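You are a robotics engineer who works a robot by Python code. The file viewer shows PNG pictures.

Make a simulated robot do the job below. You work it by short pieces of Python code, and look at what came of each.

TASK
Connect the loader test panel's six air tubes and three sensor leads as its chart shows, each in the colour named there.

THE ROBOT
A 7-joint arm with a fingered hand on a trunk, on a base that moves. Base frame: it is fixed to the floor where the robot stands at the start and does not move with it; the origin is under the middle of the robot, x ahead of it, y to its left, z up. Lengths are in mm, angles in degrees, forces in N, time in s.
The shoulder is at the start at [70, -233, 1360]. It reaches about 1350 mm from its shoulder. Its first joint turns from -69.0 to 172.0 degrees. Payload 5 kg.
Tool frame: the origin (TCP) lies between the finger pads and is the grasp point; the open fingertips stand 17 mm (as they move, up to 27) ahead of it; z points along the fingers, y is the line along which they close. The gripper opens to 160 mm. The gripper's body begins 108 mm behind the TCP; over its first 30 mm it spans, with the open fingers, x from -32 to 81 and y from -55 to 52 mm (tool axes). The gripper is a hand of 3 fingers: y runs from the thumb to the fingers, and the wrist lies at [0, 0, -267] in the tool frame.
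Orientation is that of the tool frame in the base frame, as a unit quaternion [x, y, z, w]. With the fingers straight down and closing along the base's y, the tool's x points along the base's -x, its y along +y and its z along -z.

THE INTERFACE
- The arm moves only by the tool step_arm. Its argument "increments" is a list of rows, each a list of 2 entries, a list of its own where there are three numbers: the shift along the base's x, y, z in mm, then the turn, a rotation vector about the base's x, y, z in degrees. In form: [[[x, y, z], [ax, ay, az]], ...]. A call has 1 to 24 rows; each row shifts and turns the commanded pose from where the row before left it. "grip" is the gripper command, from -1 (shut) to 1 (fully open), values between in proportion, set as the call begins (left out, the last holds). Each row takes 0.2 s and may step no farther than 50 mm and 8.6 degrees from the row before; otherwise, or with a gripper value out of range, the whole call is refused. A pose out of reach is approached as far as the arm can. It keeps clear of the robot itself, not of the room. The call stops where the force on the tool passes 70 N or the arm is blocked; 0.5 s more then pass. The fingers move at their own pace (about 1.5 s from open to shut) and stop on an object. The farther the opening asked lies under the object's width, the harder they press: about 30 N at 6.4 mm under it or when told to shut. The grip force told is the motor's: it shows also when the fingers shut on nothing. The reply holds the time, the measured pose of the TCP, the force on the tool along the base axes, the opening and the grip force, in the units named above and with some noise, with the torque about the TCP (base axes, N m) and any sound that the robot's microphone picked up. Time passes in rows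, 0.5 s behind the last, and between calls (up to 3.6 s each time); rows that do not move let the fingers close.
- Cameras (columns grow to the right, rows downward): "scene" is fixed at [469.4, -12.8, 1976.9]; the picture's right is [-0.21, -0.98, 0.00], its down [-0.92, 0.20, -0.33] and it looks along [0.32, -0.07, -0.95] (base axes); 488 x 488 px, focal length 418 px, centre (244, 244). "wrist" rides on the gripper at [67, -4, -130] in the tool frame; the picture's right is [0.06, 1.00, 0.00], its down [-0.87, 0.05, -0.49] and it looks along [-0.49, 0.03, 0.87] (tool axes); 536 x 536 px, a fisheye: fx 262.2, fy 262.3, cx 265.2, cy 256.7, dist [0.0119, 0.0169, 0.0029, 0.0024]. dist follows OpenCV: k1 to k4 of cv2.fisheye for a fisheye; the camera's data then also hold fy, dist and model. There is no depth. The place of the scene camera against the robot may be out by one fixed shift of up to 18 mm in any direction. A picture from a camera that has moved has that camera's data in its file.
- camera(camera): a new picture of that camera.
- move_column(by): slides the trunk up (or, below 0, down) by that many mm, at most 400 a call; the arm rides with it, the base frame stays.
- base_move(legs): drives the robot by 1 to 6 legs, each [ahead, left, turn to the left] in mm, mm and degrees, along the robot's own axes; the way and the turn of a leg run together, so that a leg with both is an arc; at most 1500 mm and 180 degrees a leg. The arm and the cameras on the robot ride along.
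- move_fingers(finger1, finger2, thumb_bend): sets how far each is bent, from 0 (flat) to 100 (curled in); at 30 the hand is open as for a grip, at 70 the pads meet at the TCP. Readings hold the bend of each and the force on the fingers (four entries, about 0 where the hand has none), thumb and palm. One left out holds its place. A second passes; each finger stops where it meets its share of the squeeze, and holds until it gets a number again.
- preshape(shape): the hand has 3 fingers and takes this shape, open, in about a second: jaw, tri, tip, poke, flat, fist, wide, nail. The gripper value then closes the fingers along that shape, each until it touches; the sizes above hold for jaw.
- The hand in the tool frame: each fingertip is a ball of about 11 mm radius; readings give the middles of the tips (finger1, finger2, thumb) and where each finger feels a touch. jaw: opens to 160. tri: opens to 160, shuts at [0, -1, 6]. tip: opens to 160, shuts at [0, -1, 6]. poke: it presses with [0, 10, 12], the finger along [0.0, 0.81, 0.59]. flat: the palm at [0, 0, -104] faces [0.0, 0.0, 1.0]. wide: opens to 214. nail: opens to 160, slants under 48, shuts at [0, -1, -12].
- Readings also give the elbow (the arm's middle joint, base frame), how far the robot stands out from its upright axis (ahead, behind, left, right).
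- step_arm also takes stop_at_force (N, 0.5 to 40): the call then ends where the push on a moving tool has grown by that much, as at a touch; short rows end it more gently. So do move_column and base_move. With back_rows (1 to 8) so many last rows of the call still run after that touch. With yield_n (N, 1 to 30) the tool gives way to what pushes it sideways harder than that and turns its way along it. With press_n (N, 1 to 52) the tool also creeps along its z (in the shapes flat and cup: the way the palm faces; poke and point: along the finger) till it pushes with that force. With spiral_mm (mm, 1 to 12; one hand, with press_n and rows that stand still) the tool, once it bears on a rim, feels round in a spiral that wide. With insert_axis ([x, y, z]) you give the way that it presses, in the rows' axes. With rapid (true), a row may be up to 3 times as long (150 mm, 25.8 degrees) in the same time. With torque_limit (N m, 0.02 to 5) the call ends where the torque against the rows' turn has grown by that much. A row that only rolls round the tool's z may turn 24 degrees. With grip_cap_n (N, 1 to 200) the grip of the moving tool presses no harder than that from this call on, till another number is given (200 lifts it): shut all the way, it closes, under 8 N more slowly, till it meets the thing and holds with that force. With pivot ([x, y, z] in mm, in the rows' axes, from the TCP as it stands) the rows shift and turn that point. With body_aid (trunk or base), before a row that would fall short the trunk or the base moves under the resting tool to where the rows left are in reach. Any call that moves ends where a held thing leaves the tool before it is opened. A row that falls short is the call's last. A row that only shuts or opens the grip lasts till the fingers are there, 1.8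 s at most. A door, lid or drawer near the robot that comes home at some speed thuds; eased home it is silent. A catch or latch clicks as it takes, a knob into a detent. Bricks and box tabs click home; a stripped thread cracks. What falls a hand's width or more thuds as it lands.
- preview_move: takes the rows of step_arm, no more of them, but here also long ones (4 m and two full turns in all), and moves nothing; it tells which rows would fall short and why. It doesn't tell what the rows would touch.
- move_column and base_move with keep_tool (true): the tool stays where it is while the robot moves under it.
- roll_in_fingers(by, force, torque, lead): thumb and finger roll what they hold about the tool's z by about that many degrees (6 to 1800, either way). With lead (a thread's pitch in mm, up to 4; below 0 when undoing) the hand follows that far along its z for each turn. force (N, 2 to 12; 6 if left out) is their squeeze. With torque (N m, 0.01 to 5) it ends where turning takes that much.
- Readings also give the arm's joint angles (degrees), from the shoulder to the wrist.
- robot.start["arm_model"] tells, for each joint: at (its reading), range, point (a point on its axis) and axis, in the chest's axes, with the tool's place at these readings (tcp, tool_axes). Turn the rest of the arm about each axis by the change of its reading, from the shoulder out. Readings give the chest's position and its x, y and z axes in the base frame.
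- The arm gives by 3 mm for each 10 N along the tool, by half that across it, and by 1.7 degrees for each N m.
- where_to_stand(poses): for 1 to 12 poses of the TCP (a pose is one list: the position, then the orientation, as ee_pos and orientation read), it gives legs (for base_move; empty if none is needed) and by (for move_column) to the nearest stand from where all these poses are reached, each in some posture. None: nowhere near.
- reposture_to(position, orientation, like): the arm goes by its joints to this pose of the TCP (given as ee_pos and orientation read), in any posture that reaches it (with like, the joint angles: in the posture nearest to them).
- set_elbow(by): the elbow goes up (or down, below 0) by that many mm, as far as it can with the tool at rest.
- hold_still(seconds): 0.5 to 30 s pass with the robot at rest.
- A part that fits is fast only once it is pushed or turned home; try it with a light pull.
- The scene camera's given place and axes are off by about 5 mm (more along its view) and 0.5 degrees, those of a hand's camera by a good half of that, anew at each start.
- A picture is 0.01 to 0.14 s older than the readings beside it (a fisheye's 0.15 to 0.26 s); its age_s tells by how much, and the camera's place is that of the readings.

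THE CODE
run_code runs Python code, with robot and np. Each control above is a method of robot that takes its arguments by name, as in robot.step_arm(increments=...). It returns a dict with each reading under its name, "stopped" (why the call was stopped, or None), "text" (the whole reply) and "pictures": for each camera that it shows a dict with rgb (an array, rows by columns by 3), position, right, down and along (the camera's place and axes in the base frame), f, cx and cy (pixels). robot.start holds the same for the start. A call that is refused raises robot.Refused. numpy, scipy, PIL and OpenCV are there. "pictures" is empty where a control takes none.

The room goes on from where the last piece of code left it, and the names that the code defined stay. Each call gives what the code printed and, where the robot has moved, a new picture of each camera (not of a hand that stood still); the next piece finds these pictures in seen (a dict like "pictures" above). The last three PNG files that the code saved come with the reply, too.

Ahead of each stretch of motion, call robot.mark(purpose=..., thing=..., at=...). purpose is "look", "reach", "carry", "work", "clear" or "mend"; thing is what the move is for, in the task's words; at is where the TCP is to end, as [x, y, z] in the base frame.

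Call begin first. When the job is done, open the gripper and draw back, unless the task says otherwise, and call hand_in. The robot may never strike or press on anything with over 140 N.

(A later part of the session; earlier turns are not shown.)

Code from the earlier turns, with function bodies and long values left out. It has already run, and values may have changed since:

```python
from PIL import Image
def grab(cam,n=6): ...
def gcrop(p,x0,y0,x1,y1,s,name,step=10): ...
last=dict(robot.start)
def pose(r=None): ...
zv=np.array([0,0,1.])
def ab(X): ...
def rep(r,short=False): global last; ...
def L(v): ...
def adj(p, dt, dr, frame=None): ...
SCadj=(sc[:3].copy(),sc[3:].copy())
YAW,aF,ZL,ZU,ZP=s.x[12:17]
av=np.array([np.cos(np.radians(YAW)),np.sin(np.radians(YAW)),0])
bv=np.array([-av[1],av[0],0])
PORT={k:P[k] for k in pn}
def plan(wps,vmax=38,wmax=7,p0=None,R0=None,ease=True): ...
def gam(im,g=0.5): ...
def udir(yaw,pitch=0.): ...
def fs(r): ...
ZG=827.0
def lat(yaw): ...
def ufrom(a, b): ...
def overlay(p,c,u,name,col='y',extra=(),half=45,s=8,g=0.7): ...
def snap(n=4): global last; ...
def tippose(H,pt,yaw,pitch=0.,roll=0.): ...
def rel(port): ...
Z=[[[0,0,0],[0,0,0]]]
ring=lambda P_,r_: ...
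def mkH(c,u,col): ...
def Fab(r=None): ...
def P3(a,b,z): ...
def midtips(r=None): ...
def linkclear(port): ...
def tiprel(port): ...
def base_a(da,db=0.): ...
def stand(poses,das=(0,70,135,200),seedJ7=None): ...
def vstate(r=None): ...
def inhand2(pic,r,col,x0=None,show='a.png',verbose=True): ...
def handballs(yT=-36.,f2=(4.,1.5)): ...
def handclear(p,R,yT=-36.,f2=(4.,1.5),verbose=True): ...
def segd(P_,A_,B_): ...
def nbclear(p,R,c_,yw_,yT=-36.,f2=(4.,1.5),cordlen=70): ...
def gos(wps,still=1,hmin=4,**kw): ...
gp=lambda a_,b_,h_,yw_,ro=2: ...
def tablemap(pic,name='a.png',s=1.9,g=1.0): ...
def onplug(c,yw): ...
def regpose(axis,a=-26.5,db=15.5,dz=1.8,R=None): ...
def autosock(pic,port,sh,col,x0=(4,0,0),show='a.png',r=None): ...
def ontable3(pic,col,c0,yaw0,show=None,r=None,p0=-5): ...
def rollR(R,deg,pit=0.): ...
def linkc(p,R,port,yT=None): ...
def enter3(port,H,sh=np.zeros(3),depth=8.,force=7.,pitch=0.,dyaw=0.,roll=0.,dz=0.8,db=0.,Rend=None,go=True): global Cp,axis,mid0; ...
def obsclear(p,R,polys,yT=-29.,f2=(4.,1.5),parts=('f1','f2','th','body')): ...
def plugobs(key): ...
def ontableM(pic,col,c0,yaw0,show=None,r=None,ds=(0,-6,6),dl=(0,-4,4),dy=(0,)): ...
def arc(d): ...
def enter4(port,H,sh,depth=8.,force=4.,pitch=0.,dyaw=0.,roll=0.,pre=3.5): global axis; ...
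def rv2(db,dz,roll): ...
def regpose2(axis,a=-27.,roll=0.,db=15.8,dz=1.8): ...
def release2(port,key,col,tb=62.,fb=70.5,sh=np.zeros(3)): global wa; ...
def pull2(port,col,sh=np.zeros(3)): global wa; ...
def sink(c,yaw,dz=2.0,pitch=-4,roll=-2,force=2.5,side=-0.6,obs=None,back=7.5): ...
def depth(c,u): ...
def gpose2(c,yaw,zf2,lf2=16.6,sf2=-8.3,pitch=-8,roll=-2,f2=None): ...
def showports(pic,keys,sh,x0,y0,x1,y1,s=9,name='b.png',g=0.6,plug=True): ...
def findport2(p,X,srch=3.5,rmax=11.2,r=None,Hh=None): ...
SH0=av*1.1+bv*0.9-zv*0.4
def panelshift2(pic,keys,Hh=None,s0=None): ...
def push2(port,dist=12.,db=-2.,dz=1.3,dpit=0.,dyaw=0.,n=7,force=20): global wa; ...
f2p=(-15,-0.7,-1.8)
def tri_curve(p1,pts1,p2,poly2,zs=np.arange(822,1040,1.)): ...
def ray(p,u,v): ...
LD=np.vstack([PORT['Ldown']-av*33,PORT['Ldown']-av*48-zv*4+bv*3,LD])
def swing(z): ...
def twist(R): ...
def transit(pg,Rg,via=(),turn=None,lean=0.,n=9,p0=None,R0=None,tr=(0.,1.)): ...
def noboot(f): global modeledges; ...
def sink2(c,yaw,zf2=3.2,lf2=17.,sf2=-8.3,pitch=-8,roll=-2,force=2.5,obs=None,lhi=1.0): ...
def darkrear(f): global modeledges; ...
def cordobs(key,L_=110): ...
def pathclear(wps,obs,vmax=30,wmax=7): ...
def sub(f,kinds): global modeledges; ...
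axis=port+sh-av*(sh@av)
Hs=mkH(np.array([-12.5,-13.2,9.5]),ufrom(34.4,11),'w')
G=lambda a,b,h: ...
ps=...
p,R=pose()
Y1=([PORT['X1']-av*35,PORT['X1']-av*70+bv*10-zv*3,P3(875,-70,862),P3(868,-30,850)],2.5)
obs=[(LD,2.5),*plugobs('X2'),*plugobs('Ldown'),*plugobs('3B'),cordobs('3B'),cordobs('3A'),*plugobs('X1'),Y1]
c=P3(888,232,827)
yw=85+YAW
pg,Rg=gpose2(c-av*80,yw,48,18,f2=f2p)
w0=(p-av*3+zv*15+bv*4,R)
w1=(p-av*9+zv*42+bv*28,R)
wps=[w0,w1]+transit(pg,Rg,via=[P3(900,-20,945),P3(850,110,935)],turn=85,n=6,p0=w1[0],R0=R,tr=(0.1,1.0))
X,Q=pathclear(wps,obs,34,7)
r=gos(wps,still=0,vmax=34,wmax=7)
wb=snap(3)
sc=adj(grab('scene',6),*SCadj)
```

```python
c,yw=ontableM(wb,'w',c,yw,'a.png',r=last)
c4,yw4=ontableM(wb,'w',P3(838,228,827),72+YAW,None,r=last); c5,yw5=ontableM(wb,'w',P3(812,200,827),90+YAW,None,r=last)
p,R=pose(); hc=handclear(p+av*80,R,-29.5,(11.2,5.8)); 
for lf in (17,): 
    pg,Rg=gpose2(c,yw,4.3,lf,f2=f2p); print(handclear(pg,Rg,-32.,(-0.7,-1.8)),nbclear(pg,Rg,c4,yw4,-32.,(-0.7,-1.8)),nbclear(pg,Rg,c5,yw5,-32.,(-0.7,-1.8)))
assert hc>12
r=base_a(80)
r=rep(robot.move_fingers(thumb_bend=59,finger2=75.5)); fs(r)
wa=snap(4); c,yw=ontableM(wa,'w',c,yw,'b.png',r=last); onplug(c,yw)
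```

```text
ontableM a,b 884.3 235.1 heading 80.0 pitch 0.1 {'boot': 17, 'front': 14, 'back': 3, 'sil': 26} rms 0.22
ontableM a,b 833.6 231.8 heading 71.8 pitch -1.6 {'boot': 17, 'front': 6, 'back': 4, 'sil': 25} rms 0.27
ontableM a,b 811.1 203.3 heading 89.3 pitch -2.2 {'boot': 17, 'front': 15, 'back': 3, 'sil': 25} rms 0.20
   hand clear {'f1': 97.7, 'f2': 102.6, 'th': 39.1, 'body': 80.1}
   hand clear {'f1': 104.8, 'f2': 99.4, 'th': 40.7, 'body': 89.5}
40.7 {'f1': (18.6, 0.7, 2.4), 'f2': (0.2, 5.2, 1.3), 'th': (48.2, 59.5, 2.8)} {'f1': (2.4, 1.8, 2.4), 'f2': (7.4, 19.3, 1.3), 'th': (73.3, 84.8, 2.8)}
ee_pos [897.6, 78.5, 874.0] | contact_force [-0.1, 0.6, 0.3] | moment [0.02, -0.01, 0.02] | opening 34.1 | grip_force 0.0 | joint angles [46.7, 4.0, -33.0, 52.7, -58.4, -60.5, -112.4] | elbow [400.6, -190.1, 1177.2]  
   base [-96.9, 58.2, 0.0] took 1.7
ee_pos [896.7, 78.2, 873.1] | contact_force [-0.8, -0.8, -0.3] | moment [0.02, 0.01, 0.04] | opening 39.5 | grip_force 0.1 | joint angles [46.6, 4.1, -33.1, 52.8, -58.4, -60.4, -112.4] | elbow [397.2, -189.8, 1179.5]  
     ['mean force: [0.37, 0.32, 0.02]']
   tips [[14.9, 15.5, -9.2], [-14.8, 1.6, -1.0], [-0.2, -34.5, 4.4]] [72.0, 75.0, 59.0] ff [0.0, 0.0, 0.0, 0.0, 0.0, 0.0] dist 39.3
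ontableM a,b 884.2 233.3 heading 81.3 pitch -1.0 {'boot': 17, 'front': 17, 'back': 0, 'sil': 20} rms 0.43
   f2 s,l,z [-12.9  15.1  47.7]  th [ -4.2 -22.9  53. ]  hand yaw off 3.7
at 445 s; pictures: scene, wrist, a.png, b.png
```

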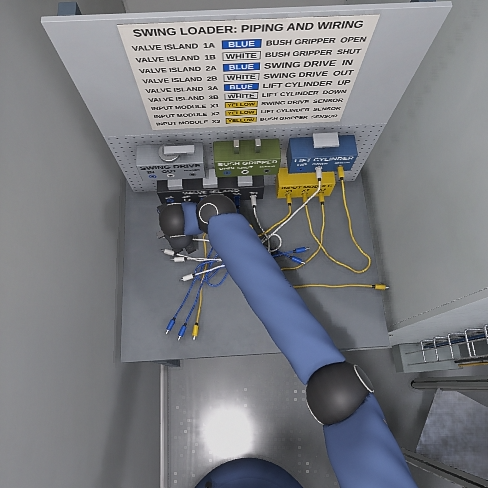

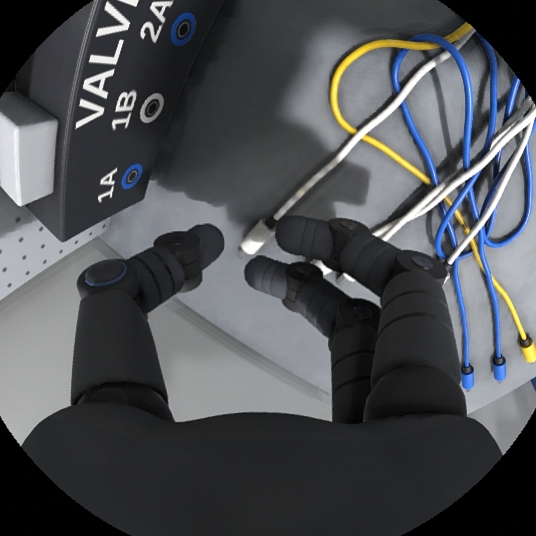

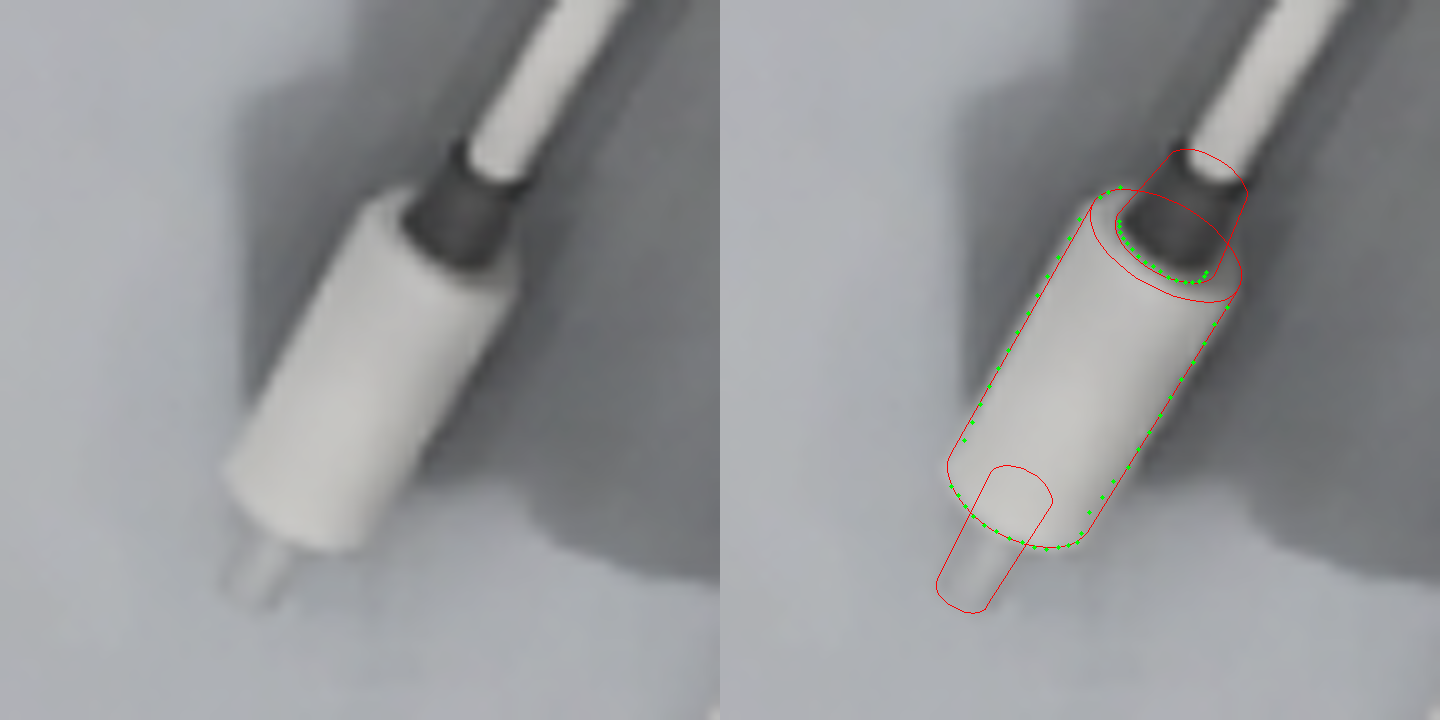

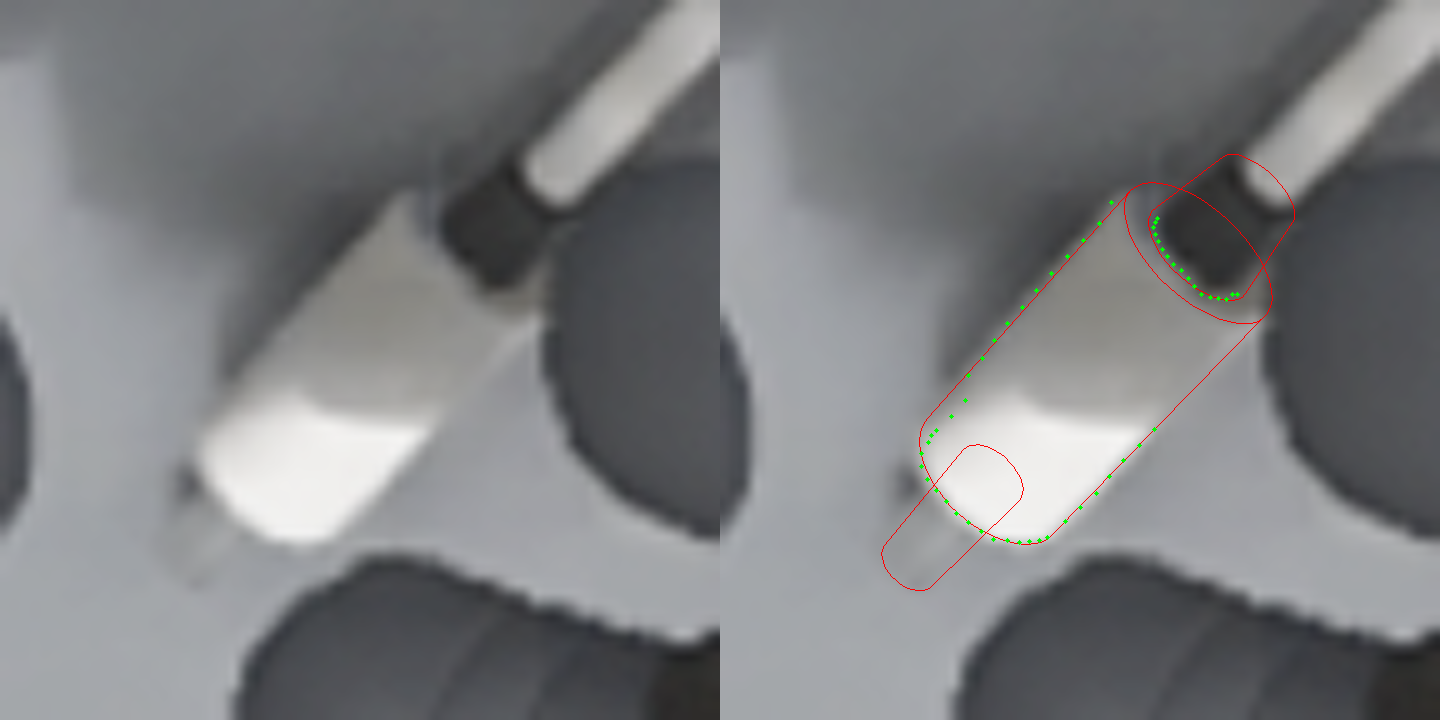

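```python
f2p=(-14.9,-0.5,-1.4)
def sink3(c,yaw,zf2=4.2,lf2=17.3,sf2=-8.0,pitch=-8,roll=-2,force=2.5,obs=None,lhi=1.5,dyaw=0.):
    p,R=pose(); kw=dict(sf2=sf2,pitch=pitch,roll=roll,f2=f2p); y_=yaw+dyaw
    wps=[gpose2(c,y_,zf2+13,lf2+lhi,**kw),gpose2(c,y_,zf2+3,lf2+lhi*0.7,**kw),gpose2(c,y_,zf2,lf2,**kw)]
    rows,X,Q=plan(wps,vmax=4.8,wmax=3,ease=False)
    yT=last['fingertips'][2][1]; f2_=f2p[1:]
    hc=[handclear(x_,q.as_matrix(),yT,f2_,False) for x_,q in zip(X,Q)]; oc=[99] if obs is None else np.min([obsclear(x_,q.as_matrix(),obs,yT,f2_) for x_,q in zip(X,Q)],0)
    print('   box %.1f obs'%min(hc),oc)
    if min(hc)<1 or min(oc)<-1: raise RuntimeError('clearance')
    t=robot.preview_move(increments=rows)['text']
    if not t.startswith('every row'): raise RuntimeError(t)
    r=rep(robot.step_arm(increments=rows+Z*2,stop_at_force=force)); fs(r); Fab(r)
    global wa
    wa=snap(3); p,R=pose(); w_=p+R@np.array(f2p)-np.r_[c[:2],ZG]; print('   f2 nominal s,l,z',np.round([w_@udir(yaw),w_@lat(yaw),w_[2]],1)); return r
c[:2]+=bv[:2]*0.6
r=sink3(c,yw)
c,yw=ontableM(wa,'w',c,yw,'a.png',r=last,ds=(0,),dl=(0,)); onplug(c,yw)
```

```text
box 36.9 obs [99]
ee_pos [894.0, 83.3, 828.6] | contact_force [-0.5, -0.6, -0.1] | moment [-0.01, 0.01, 0.0] | opening 39.6 | grip_force 0.3 | joint angles [45.9, 3.7, -36.7, 49.6, -51.3, -57.8, -113.0] | elbow [396.2, -184.8, 1173.5]  
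     ['mean force: [0.54, 0.04, 0.44]', 'touch: [-, [-15.3, 2.7, 9.0], -]', "joints allow a turn about the tool's z of: [160.0, -140.0]"]
   tips [[14.9, 15.5, -9.2], [-15.0, 0.2, -1.3], [-0.2, -34.5, 4.4]] [72.0, 75.0, 59.0] ff [0.0, 0.8, 0.0, 0.1, 0.0, 0.0] dist 38.2
   F mean a,b,z [0.5 0.1 0.4] now [-0.4 -0.7 -0.1]
   f2 nominal s,l,z [-8.  17.6  3.9]
ontableM a,b 883.7 233.9 heading 80.6 pitch 0.0 {'boot': 17, 'front': 17, 'back': 5, 'sil': 26} rms 0.34
   f2 s,l,z [-8.4 17.6  3.6]  th [ -2.6 -19.8   8.1]  hand yaw off 0.7
at 448 s; pictures: scene, wrist, a.png
```

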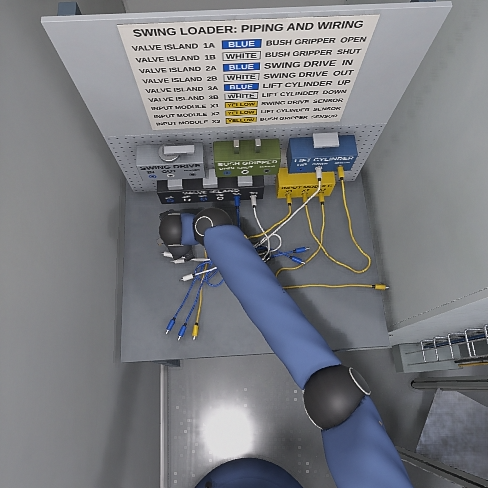

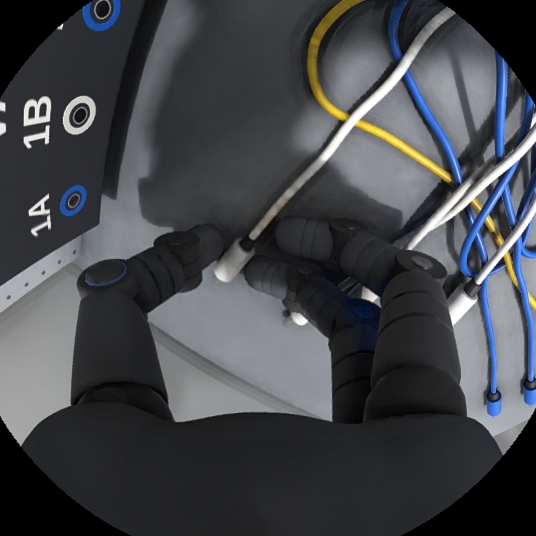

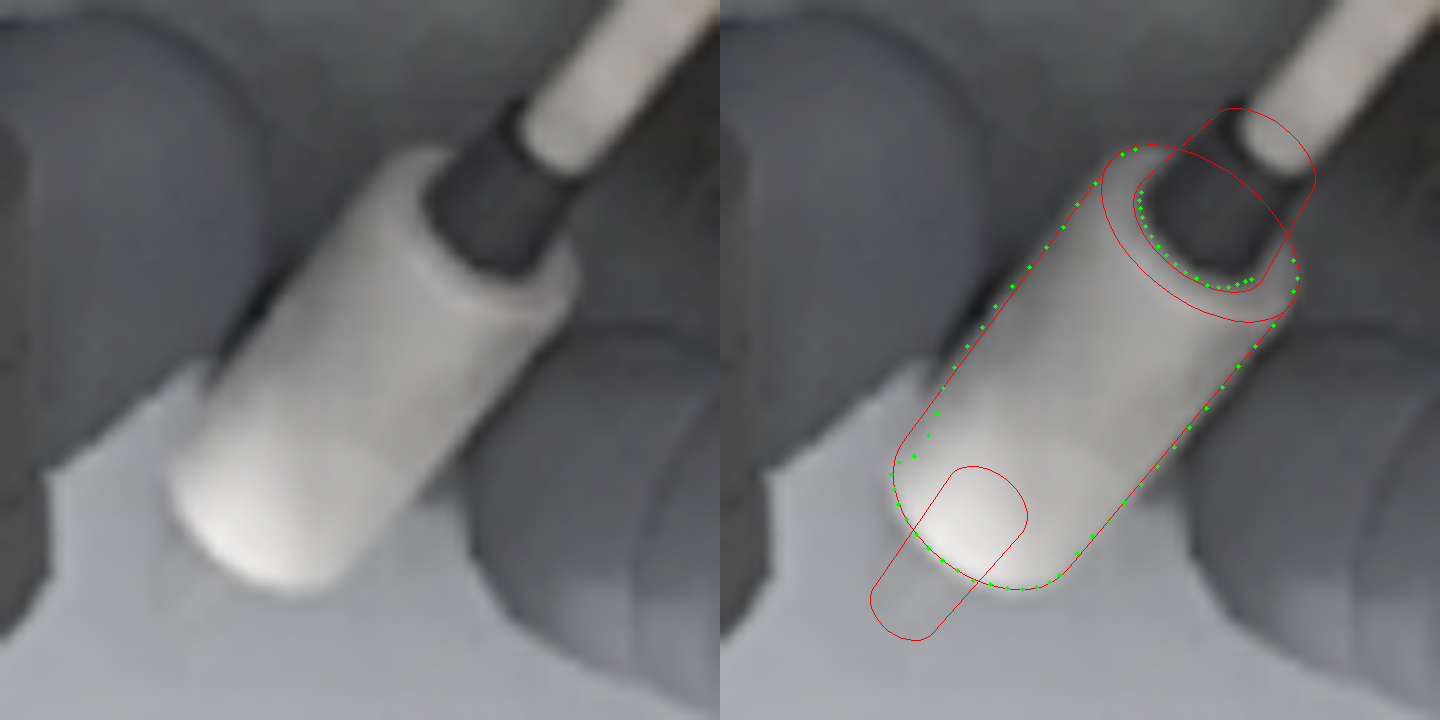

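```python
r=rep(robot.move_fingers(thumb_bend=64.7)); fs(r); d_=vstate(); Fab()
wa=snap(2); ch_,uh,x=inhand2(wa,last,'w',show='b.png'); depth(ch_,uh)
key='2B'; port=PORT[key]
robot.mark(purpose='carry',thing='white air tube end to VALVE ISLAND 2B',at=L(tippose(Hs,port-av*10,YAW,3,0)[0]))
if d_ and 28<d_<32.5:
    r=rep(robot.step_arm(increments=[[[0,0,4],[0,0,0]],[L(zv*8-bv*2),[0,0,0]],[L(zv*8-bv*4),[0,0,0]]])); fs(r); vstate()
    wa=snap(3); ch_,uh,x=inhand2(wa,last,'w',x0=x); depth(ch_,uh)
```

```text
ee_pos [893.4, 85.7, 830.3] | contact_force [0.2, 0.7, 2.7] | moment [0.02, 0.01, 0.02] | opening 29.9 | grip_force 8.5 | joint angles [45.9, 3.8, -36.7, 49.7, -51.2, -57.8, -113.0] | elbow [397.4, -185.4, 1174.4]  
     ['mean force: [0.86, 0.35, 2.63]', 'touch: [-, [-10.9, -3.2, 3.0], [-4.8, -15.7, 6.5]]']
   tips [[15.0, 17.1, -8.8], [-15.9, 1.7, -0.1], [0.2, -22.8, 5.2]] [71.0, 74.0, 64.0] ff [0.0, 8.8, 0.0, 0.1, 8.3, 0.1] dist 29.8
   dist 29.8  f2 touch offset [ 5.  -4.9  3.1] 7.7  thumb offset [-5.   7.1  1.3]
   F mean a,b,z [0.8 0.5 2.6] now [0.1 0.7 2.7]
inhand c [-13.24 -12.03   8.19] phi,tilt [33.61 10.01] sd [0.74 0.13 1.16 0.5  1.05] dT 16.5 d2 14.8 dM 2.5 s_T -19.5 s_2 -20.5 tip [-36.04 -27.18  13.02] {'boot': 17, 'front': 6, 'back': 6, 'sil': 4} rms 0.43
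   plug below line of balls 4.9; thumb->plug dz_tool 2.0
ee_pos [892.0, 78.4, 849.9] | contact_force [-0.3, -0.5, -1.0] | moment [-0.02, -0.03, 0.03] | opening 28.0 | grip_force 7.4 | joint angles [45.8, 4.3, -35.0, 52.1, -54.7, -59.7, -110.7] | elbow [396.3, -189.5, 1172.3]  
     ['touch: [-, [-9.8, -1.4, 7.6], [-4.3, -13.5, 7.7]]', "joints allow a turn about the tool's z of: [180.0, -140.0]"]
   tips [[15.0, 17.1, -8.8], [-15.8, 3.3, 1.4], [-0.1, -20.9, 3.8]] [71.0, 74.0, 64.0] ff [0.0, 7.3, 0.0, 0.0, 6.5, 0.0] dist 28.9
   dist 28.9  f2 touch offset [ 6.  -4.7  6.2] 9.8  thumb offset [-4.2  7.4  3.9]
inhand c [-12.09 -12.03   5.63] phi,tilt [33.62  3.61] sd [0.82 0.2  1.47 0.95 1.42] dT 14.1 d2 15.3 dM 2.6 s_T -19.0 s_2 -19.5 tip [-35.2  -27.39   7.39] {'boot': 17, 'front': 4, 'back': 6, 'sil': 4} rms 0.54
   plug below line of balls 2.7; thumb->plug dz_tool 1.5
at 451 s; pictures: scene, wrist, b.png, a.png
```

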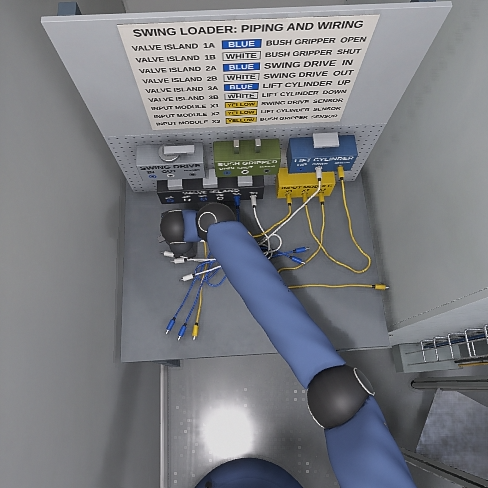

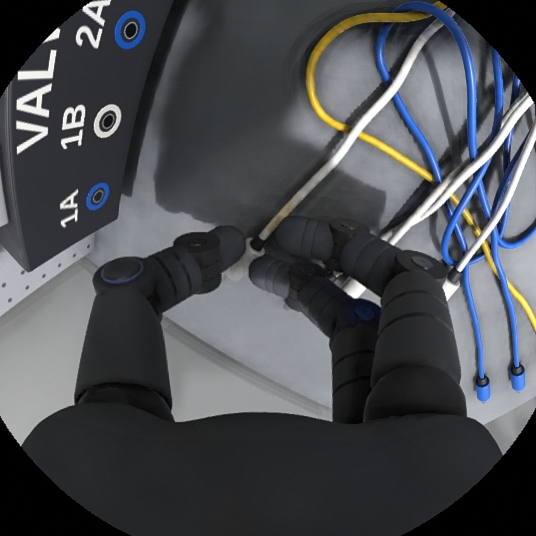

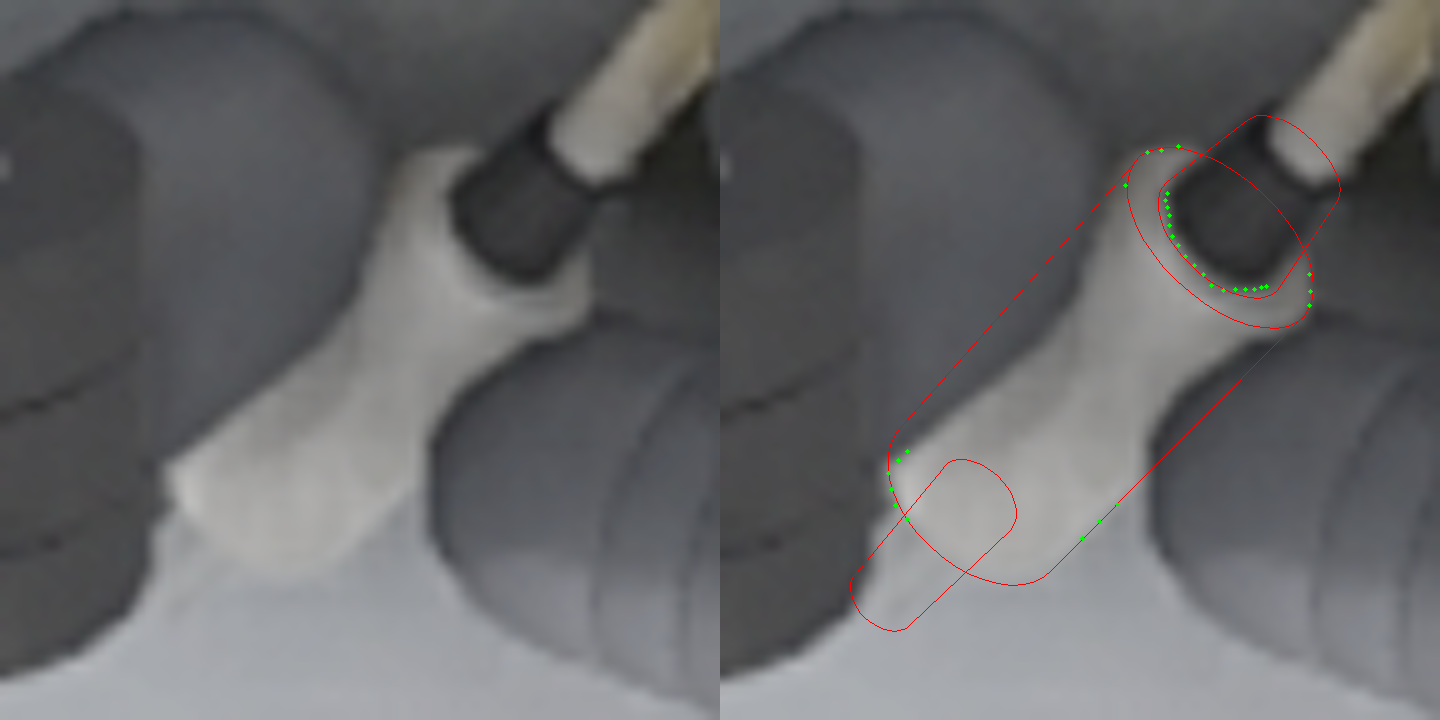

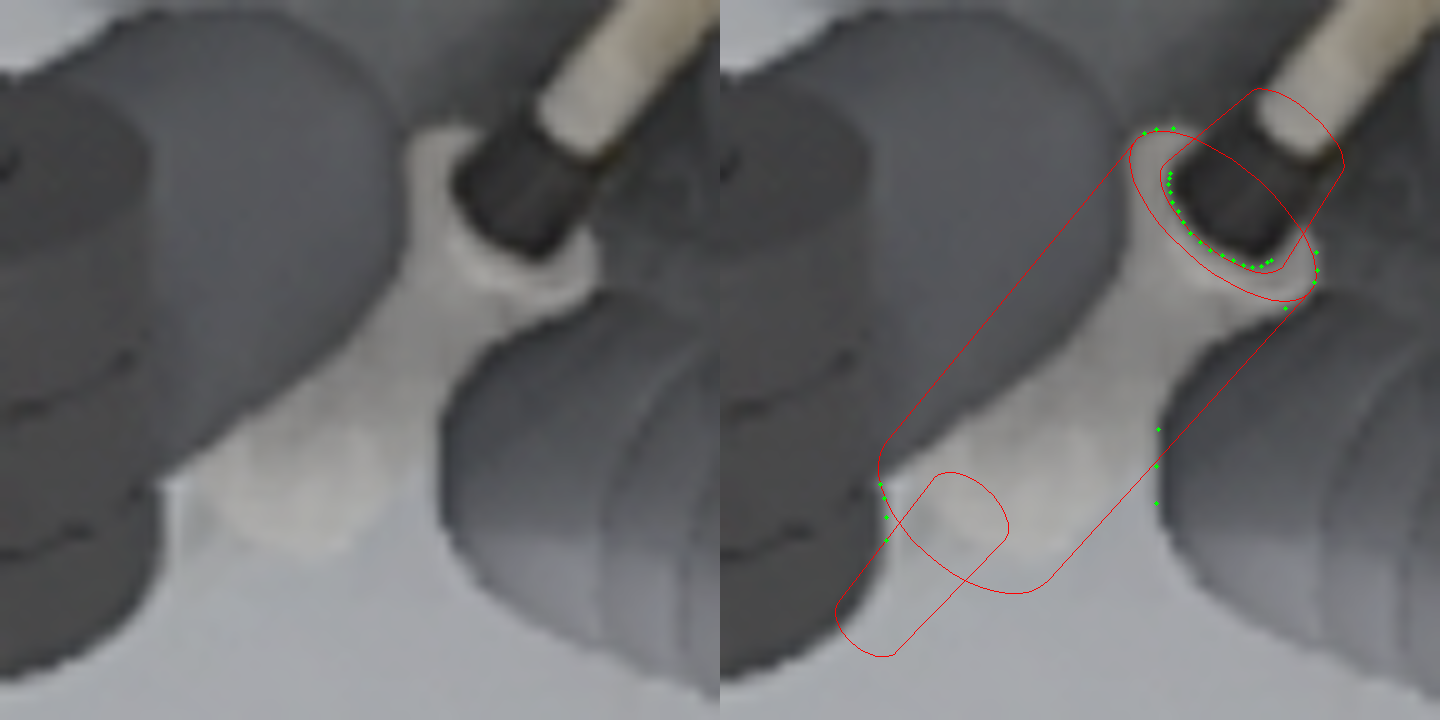

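```python
x=np.array([-13.2,-11.5,9.5,33.6,12.]); H=mkH(x[:3],ufrom(*x[3:5]),'w'); RL=0
obs=[*plugobs('3A'),cordobs('3A'),*plugobs('3B')]
w_end=tippose(H,port+SH0-av*14,YAW,3,RL); p,R=pose()
wps=transit(*w_end,via=[P3(880,175,885),P3(895,110,888)],turn=-80,n=6,tr=(0,0.9))
X,Q=pathclear(wps,obs,26,7)
r=gos(wps,still=2,vmax=26,wmax=7); fs(r); vstate(); Fab()
wa=snap(4); ch_,uh,x=inhand2(wa,last,'w',x0=x); depth(ch_,uh); H=mkH(ch_,uh,'w')
sh=panelshift2(wa,['2B','2A','1B'],H); rel(port+sh)
p,R=pose(); overlay(wa,p+R@ch_,R@uh,'b.png','w',extra=[ring(port+sh,9.6),ring(port+sh,3.5)],half=48,s=7,g=0.6)
```

```text
obs min [23.1 21.1 21.5 63.7 64.7] at [14 14 14 14 14] box 24.8 rows 14
sim end q [ 43.   4. -25.  54. -31. -84. -67.] min margin 24 min clear 65 rows 14
sim end q [ 43.   4. -25.  54. -31. -84. -67.] min margin 24 min clear 65 rows 14
   hand clear start 47 min 25 end 25
ee_pos [917.3, -54.8, 878.0] | contact_force [1.5, -0.5, -0.4] | moment [0.0, -0.01, -0.02] | opening 27.5 | grip_force 7.7 | joint angles [43.1, 3.5, -25.8, 54.6, -30.4, -84.3, -66.2] | elbow [378.8, -189.1, 1154.0]  
     ['mean force: [0.34, -0.31, -0.13]', 'touch: [-, [-10.4, -1.7, 8.0], [-3.8, -12.7, 6.9]]', "joints allow a turn about the tool's z of: [240.0, -210.0]"]
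   tips [[15.0, 17.1, -8.8], [-15.8, 3.3, 1.4], [-0.1, -20.9, 3.8]] [71.0, 74.0, 64.0] ff [0.0, 8.1, 0.0, 0.0, 6.7, 0.0] dist 28.9
   dist 28.9  f2 touch offset [ 5.4 -5.   6.6] 9.9  thumb offset [-3.7  8.2  3.1]
   F mean a,b,z [ 0.4 -0.3 -0.1] now [ 1.6 -0.3 -0.4]
inhand c [-13.1  -11.46   9.88] phi,tilt [32.43 11.09] sd [0.63 0.14 1.01 0.48 0.85] dT 15.7 d2 15.7 dM 1.0 s_T -20.8 s_2 -21.0 tip [-36.13 -26.1   15.22] {'boot': 17, 'front': 8, 'back': 3, 'sil': 6} rms 0.22
   plug below line of balls 6.1; thumb->plug dz_tool 4.7
      2B [ 0.5 -0.3] cost 0.03 vis 0.42
      2A [ 0.2 -0.6] cost 0.03 vis 1.00
      1B [ 0.3 -0.5] cost 0.04 vis 1.00
   panel shift a,b,z [ 1.1  1.2 -0.9] cost 0.9
   tip rel. port: along -12.8 left 0.7 up 0.8 | yaw 1.3 pitch 3.8
at 455 s; pictures: scene, wrist, a.png, b.png
```

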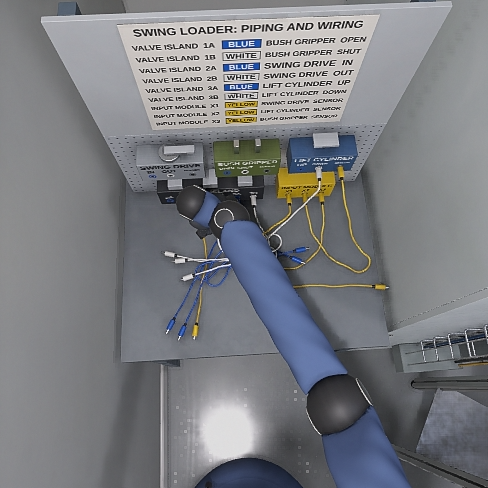

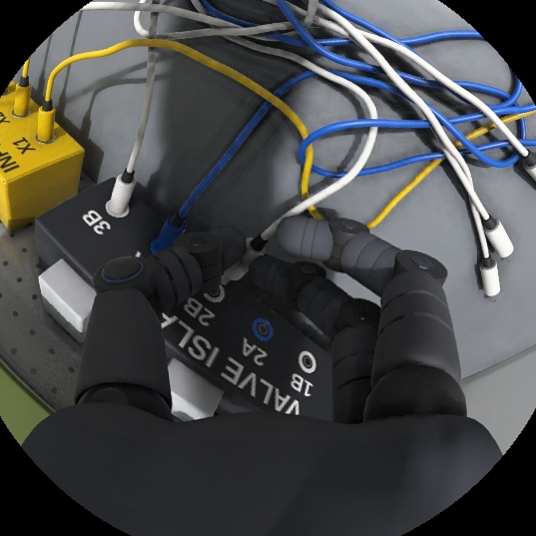

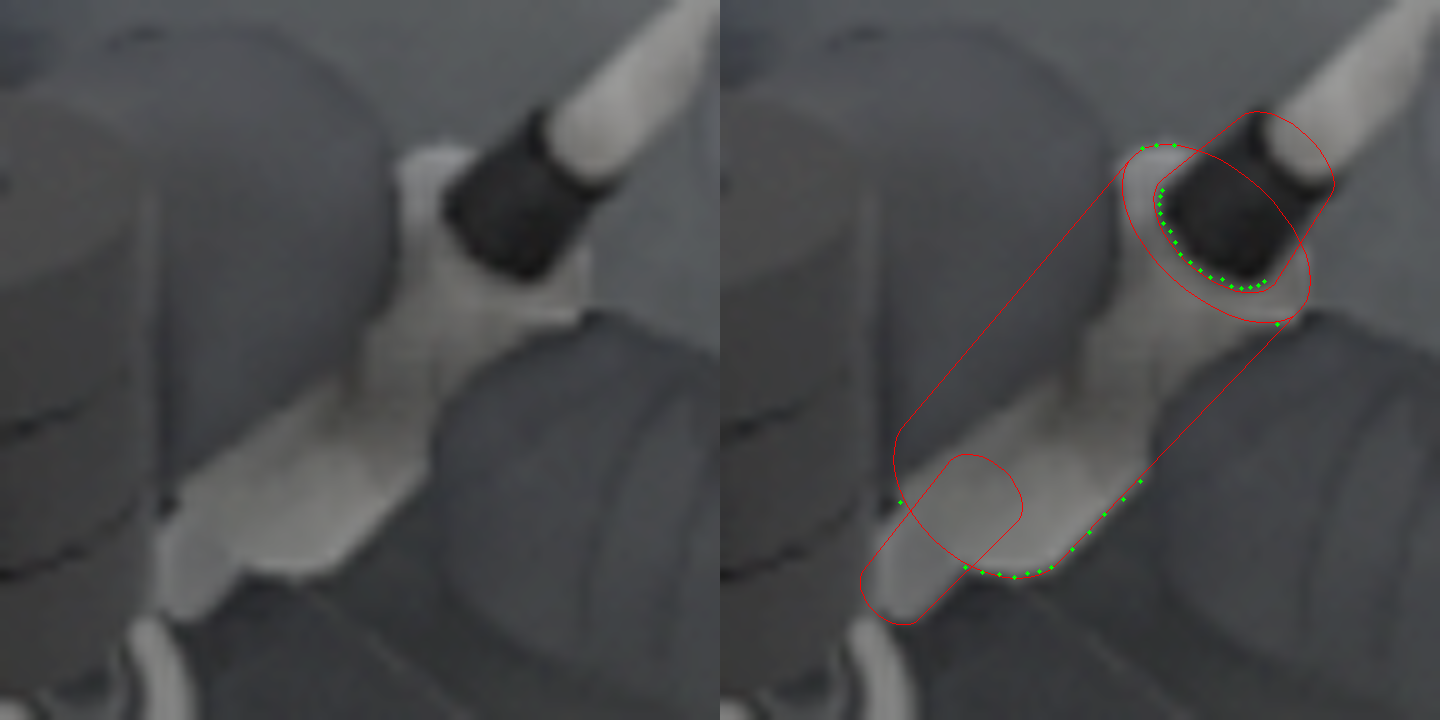

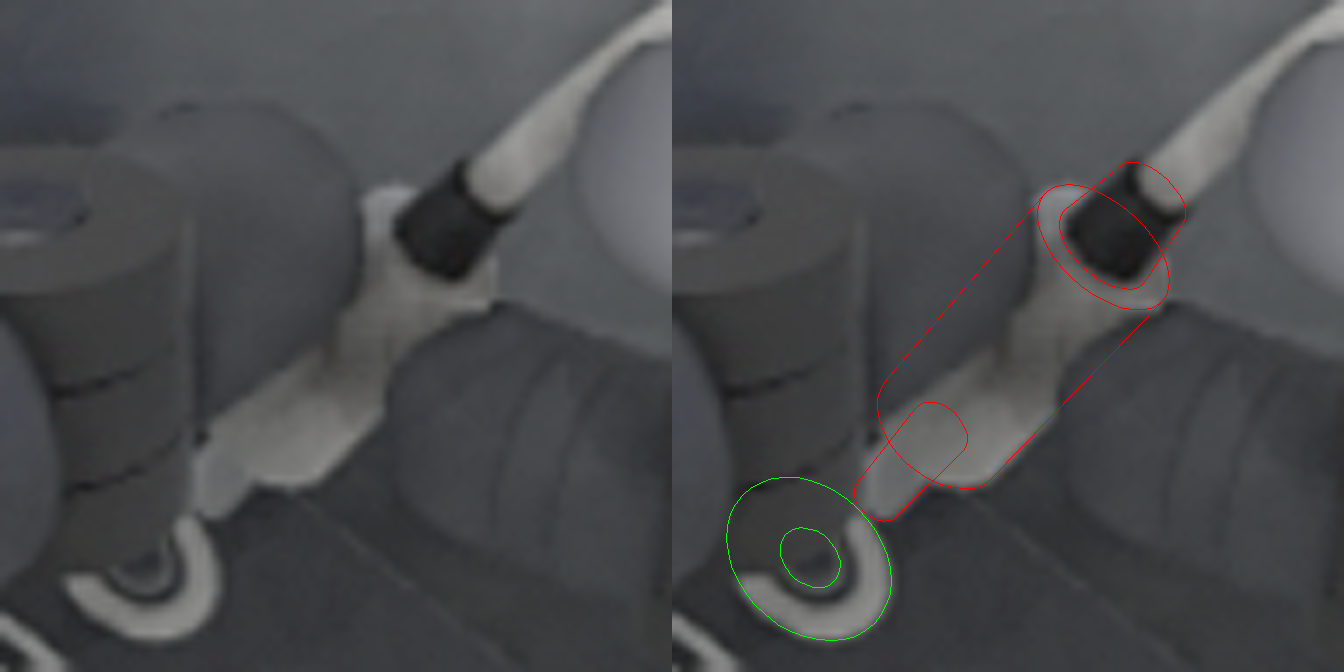

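```python
robot.mark(purpose='work',thing='white tube end into VALVE ISLAND 2B',at=L(tippose(H,port+sh+av*14,YAW,1,RL)[0]))
r=enter4(port,H,sh+zv*0.5,depth=9,pitch=1,roll=RL,force=3.5)
wa=snap(4); rel(port+sh); tiprel(port+sh); print('link',linkclear(port))
xs=autosock(wa,port,sh,'w',x0=(5,0,2),show='a.png')
```

```text
box -0.5 link 7.7 rows 4+7
Traceback (most recent call last):
  File "code305", line 2, in <module>
    r=enter4(port,H,sh+zv*0.5,depth=9,pitch=1,roll=RL,force=3.5)
  File "code216", line 9, in enter4
    if hc<0 or lc<2: raise RuntimeError('clearance')
                     ^^^^^^^^^^^^^^^^^^^^^^^^^^^^^^^
RuntimeError: clearance
at 455 s; pictures: none, as the robot has not moved
```

```python
yT=last['fingertips'][2][1]; f2n=tuple(last['fingertips'][1][1:])
for pit in (1,3,5):
  for dy in (0,-2):
    ps_=tippose(H,port+sh+av*9,YAW+dy,pit,RL); print(pit,dy,end=''); handclear(*ps_,yT,f2n); print('      link %.1f'%linkc(*ps_,port))
hb=handballs(yT,f2n); p_,R_=tippose(H,port+sh+av*9,YAW,1,RL)
for k in ('th','body'):
    for q_,r_ in hb[k]:
        w_=p_+R_@q_-port
        if w_@av+r_>-8: print(k,q_.round(0),round(r_,1),np.round([w_@av+r_,w_@bv,w_[2]],1))
```

```text
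1 0   hand clear {'f1': 49.1, 'f2': 14.9, 'th': -0.5, 'body': 12.6}
      link 7.7
1 -2   hand clear {'f1': 48.7, 'f2': 14.5, 'th': 0.8, 'body': 10.5}
      link 8.6
3 0   hand clear {'f1': 49.4, 'f2': 14.7, 'th': 1.8, 'body': 17.7}
      link 9.5
3 -2   hand clear {'f1': 49.0, 'f2': 14.3, 'th': 3.0, 'body': 15.7}
      link 10.4
5 0   hand clear {'f1': 49.6, 'f2': 14.5, 'th': 4.0, 'body': 22.8}
      link 11.3
5 -2   hand clear {'f1': 49.2, 'f2': 14.1, 'th': 5.3, 'body': 20.8}
      link 12.2
th [  0. -39. -24.] 13.9 [ -7.3 -22.   38. ]
th [  0. -46. -32.] 14.2 [ -4.7 -26.4  46.9]
th [  0. -53. -39.] 14.6 [ -2.1 -30.8  55.8]
th [  0. -61. -46.] 15.0 [  0.5 -35.3  64.8]
th [  0. -56. -60.] 15.2 [ -4.7 -28.7  77.4]
at 455 s; pictures: none, as the robot has not moved
```

```python
def enter5(port,H,sh,depth=9.,force=3.5,pitch=3.,dyaw=0.,roll=0.,pre=3.5,up=0.4):
    global axis
    pt=port+sh; axis=pt-av*(sh@av); Lp=(H['tip']-midtips())@H['u']
    w1=tippose(H,pt-av*pre+zv*up,YAW+dyaw,pitch,roll); wm=tippose(H,pt+av*2.5+zv*up,YAW+dyaw,pitch,roll)
    w2=tippose(H,pt+av*depth+zv*(up+Lp*np.sin(np.radians(pitch)))+bv*Lp*np.sin(np.radians(dyaw)),YAW+dyaw,pitch,roll)
    rows1,X,Q=plan([w1],vmax=3,wmax=2,ease=False)
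    rows2,X,Q=plan([wm,w2],vmax=1.8,wmax=2,p0=w1[0],R0=w1[1],ease=False)
    yT=last['fingertips'][2][1]; f2_=tuple(last['fingertips'][1][1:])
    hc=handclear(*w2,yT,f2_,False); lc=linkc(*w2,port); print('   box %.1f link %.1f rows %d+%d'%(hc,lc,len(rows1),len(rows2)))
    if hc<-1.5 or lc<3: raise RuntimeError('clearance')
    r=rep(robot.step_arm(increments=rows1+rows2+Z,stop_at_force=force)); fs(r); Fab(r); vstate()
    return r
r=enter5(port,H,sh,depth=9,pitch=3,roll=RL)
wa=snap(4); rel(port+sh); tiprel(port+sh); print('link',linkclear(port))
xs=autosock(wa,port,sh,'w',x0=(5,0,2),show='a.png')
```

```text
box 1.8 link 9.5 rows 4+8
ee_pos [934.1, -57.8, 876.3] | contact_force [-1.8, 0.1, -0.3] | moment [-0.01, -0.06, -0.02] | opening 27.0 | grip_force 7.8 | joint angles [45.8, 2.6, -26.0, 49.4, -29.3, -82.6, -66.5] | elbow [395.6, -183.0, 1176.2] | STOP stopped in row 11: the force on the tool changed by as much as was asked; the commanded pose now lies on the row's line, as far along as the tool got
     ['touch: [-, [-11.0, -1.3, 9.0], [-5.2, -13.4, 7.0]]', "joints allow a turn about the tool's z of: [310.0, -200.0]", "stopped in row 11: the force on the tool changed by as much as was asked; the commanded pose now lies on the row's line, as far along as the tool got"]
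   tips [[15.0, 17.1, -8.8], [-14.6, 4.3, 1.0], [0.1, -20.3, 3.0]] [71.0, 73.0, 65.0] ff [0.0, 8.2, 0.0, 0.1, 7.8, 0.0] dist 28.7
   F mean a,b,z [-1.8 -0.2 -0.3] now [-1.8 -0.2 -0.3]
   dist 28.7  f2 touch offset [ 3.6 -5.6  8. ] 10.4  thumb offset [-5.3  6.9  4. ]
   tip rel. port: along 4.2 left 0.2 up -0.9 | yaw -0.1 pitch 3.0
    f2 [-32.5  15.5   1.7] th [-31.6 -12.9   5.5] touch-f2 [-30.7   7.5  -4.6] touch-th [-29.8  -5.2   0.2]
link 14.497301305384108
   socket fit gap 15.3 yaw 1.8 pitch -17.0 db -0.1 dz -0.0 sd [15.6  4.5 21.3] {'boot': 0, 'front': 10, 'back': 0, 'sil': 6} rms 0.76
at 461 s; pictures: scene, wrist, a.png
```

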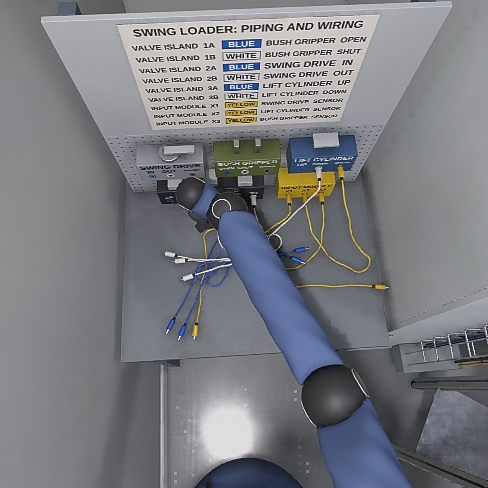

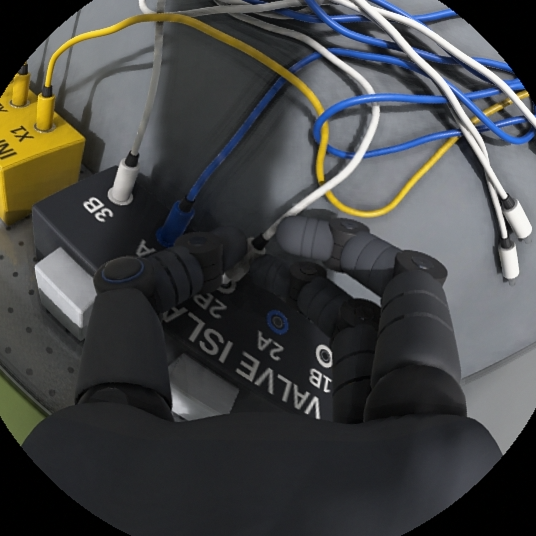

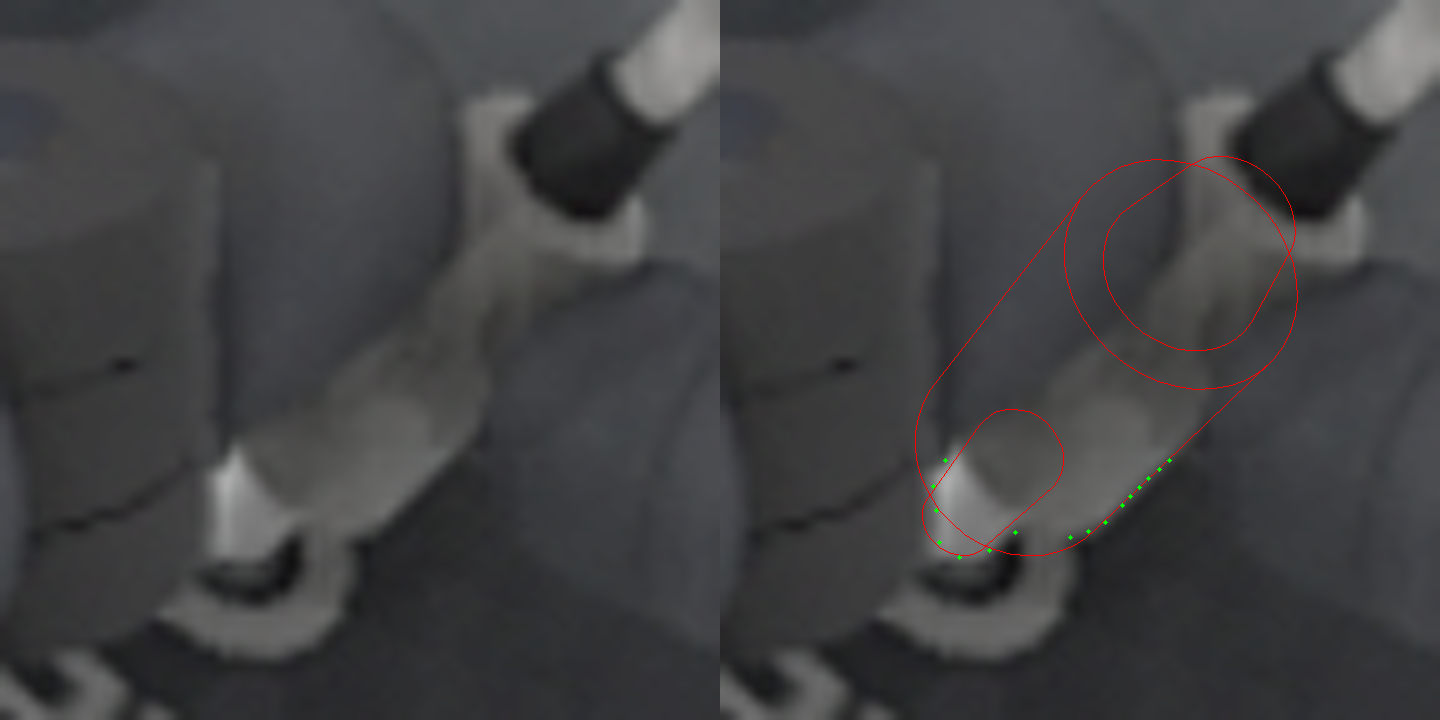

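```python
xs=autosock(wa,port,sh,'w',x0=(10,0,4),show='a.png')
ch2,uh2,x2=inhand2(wa,last,'w',x0=x,show='b.png'); depth(ch2,uh2); H2=mkH(ch2,uh2,'w'); H_=H; H=H2; rel(port+sh); H=H_
sh2=panelshift2(wa,['2B','2A','1B'],H2)
gcrop(dict(rgb=gam(snap(8)['rgb'],0.55)),205,258,255,300,22,'c.png',step=5)
```

```text
socket fit gap 8.7 yaw -0.9 pitch 9.9 db 0.3 dz 0.1 sd [0.5 0.4 1.2] {'boot': 17, 'front': 6, 'back': 6, 'sil': 5} rms 0.43
inhand c [-12.95 -11.39   9.12] phi,tilt [35.03  4.06] sd [0.47 0.13 0.81 0.55 1.01] dT 15.9 d2 15.7 dM 0.9 s_T -19.8 s_2 -22.0 tip [-35.66 -27.3   11.09] {'boot': 17, 'front': 6, 'back': 6, 'sil': 4} rms 0.34
   plug below line of balls 6.7; thumb->plug dz_tool 5.7
   tip rel. port: along 3.4 left -0.2 up 3.4 | yaw -1.3 pitch 10.4
      2A [ 0.2 -0.3] cost 0.13 vis 1.00
      1B [-0.1 -0.1] cost 0.08 vis 1.00
   panel shift a,b,z [ 1.2  1.  -0.6] cost 0.2
at 461 s; pictures: a.png, b.png, c.png
```

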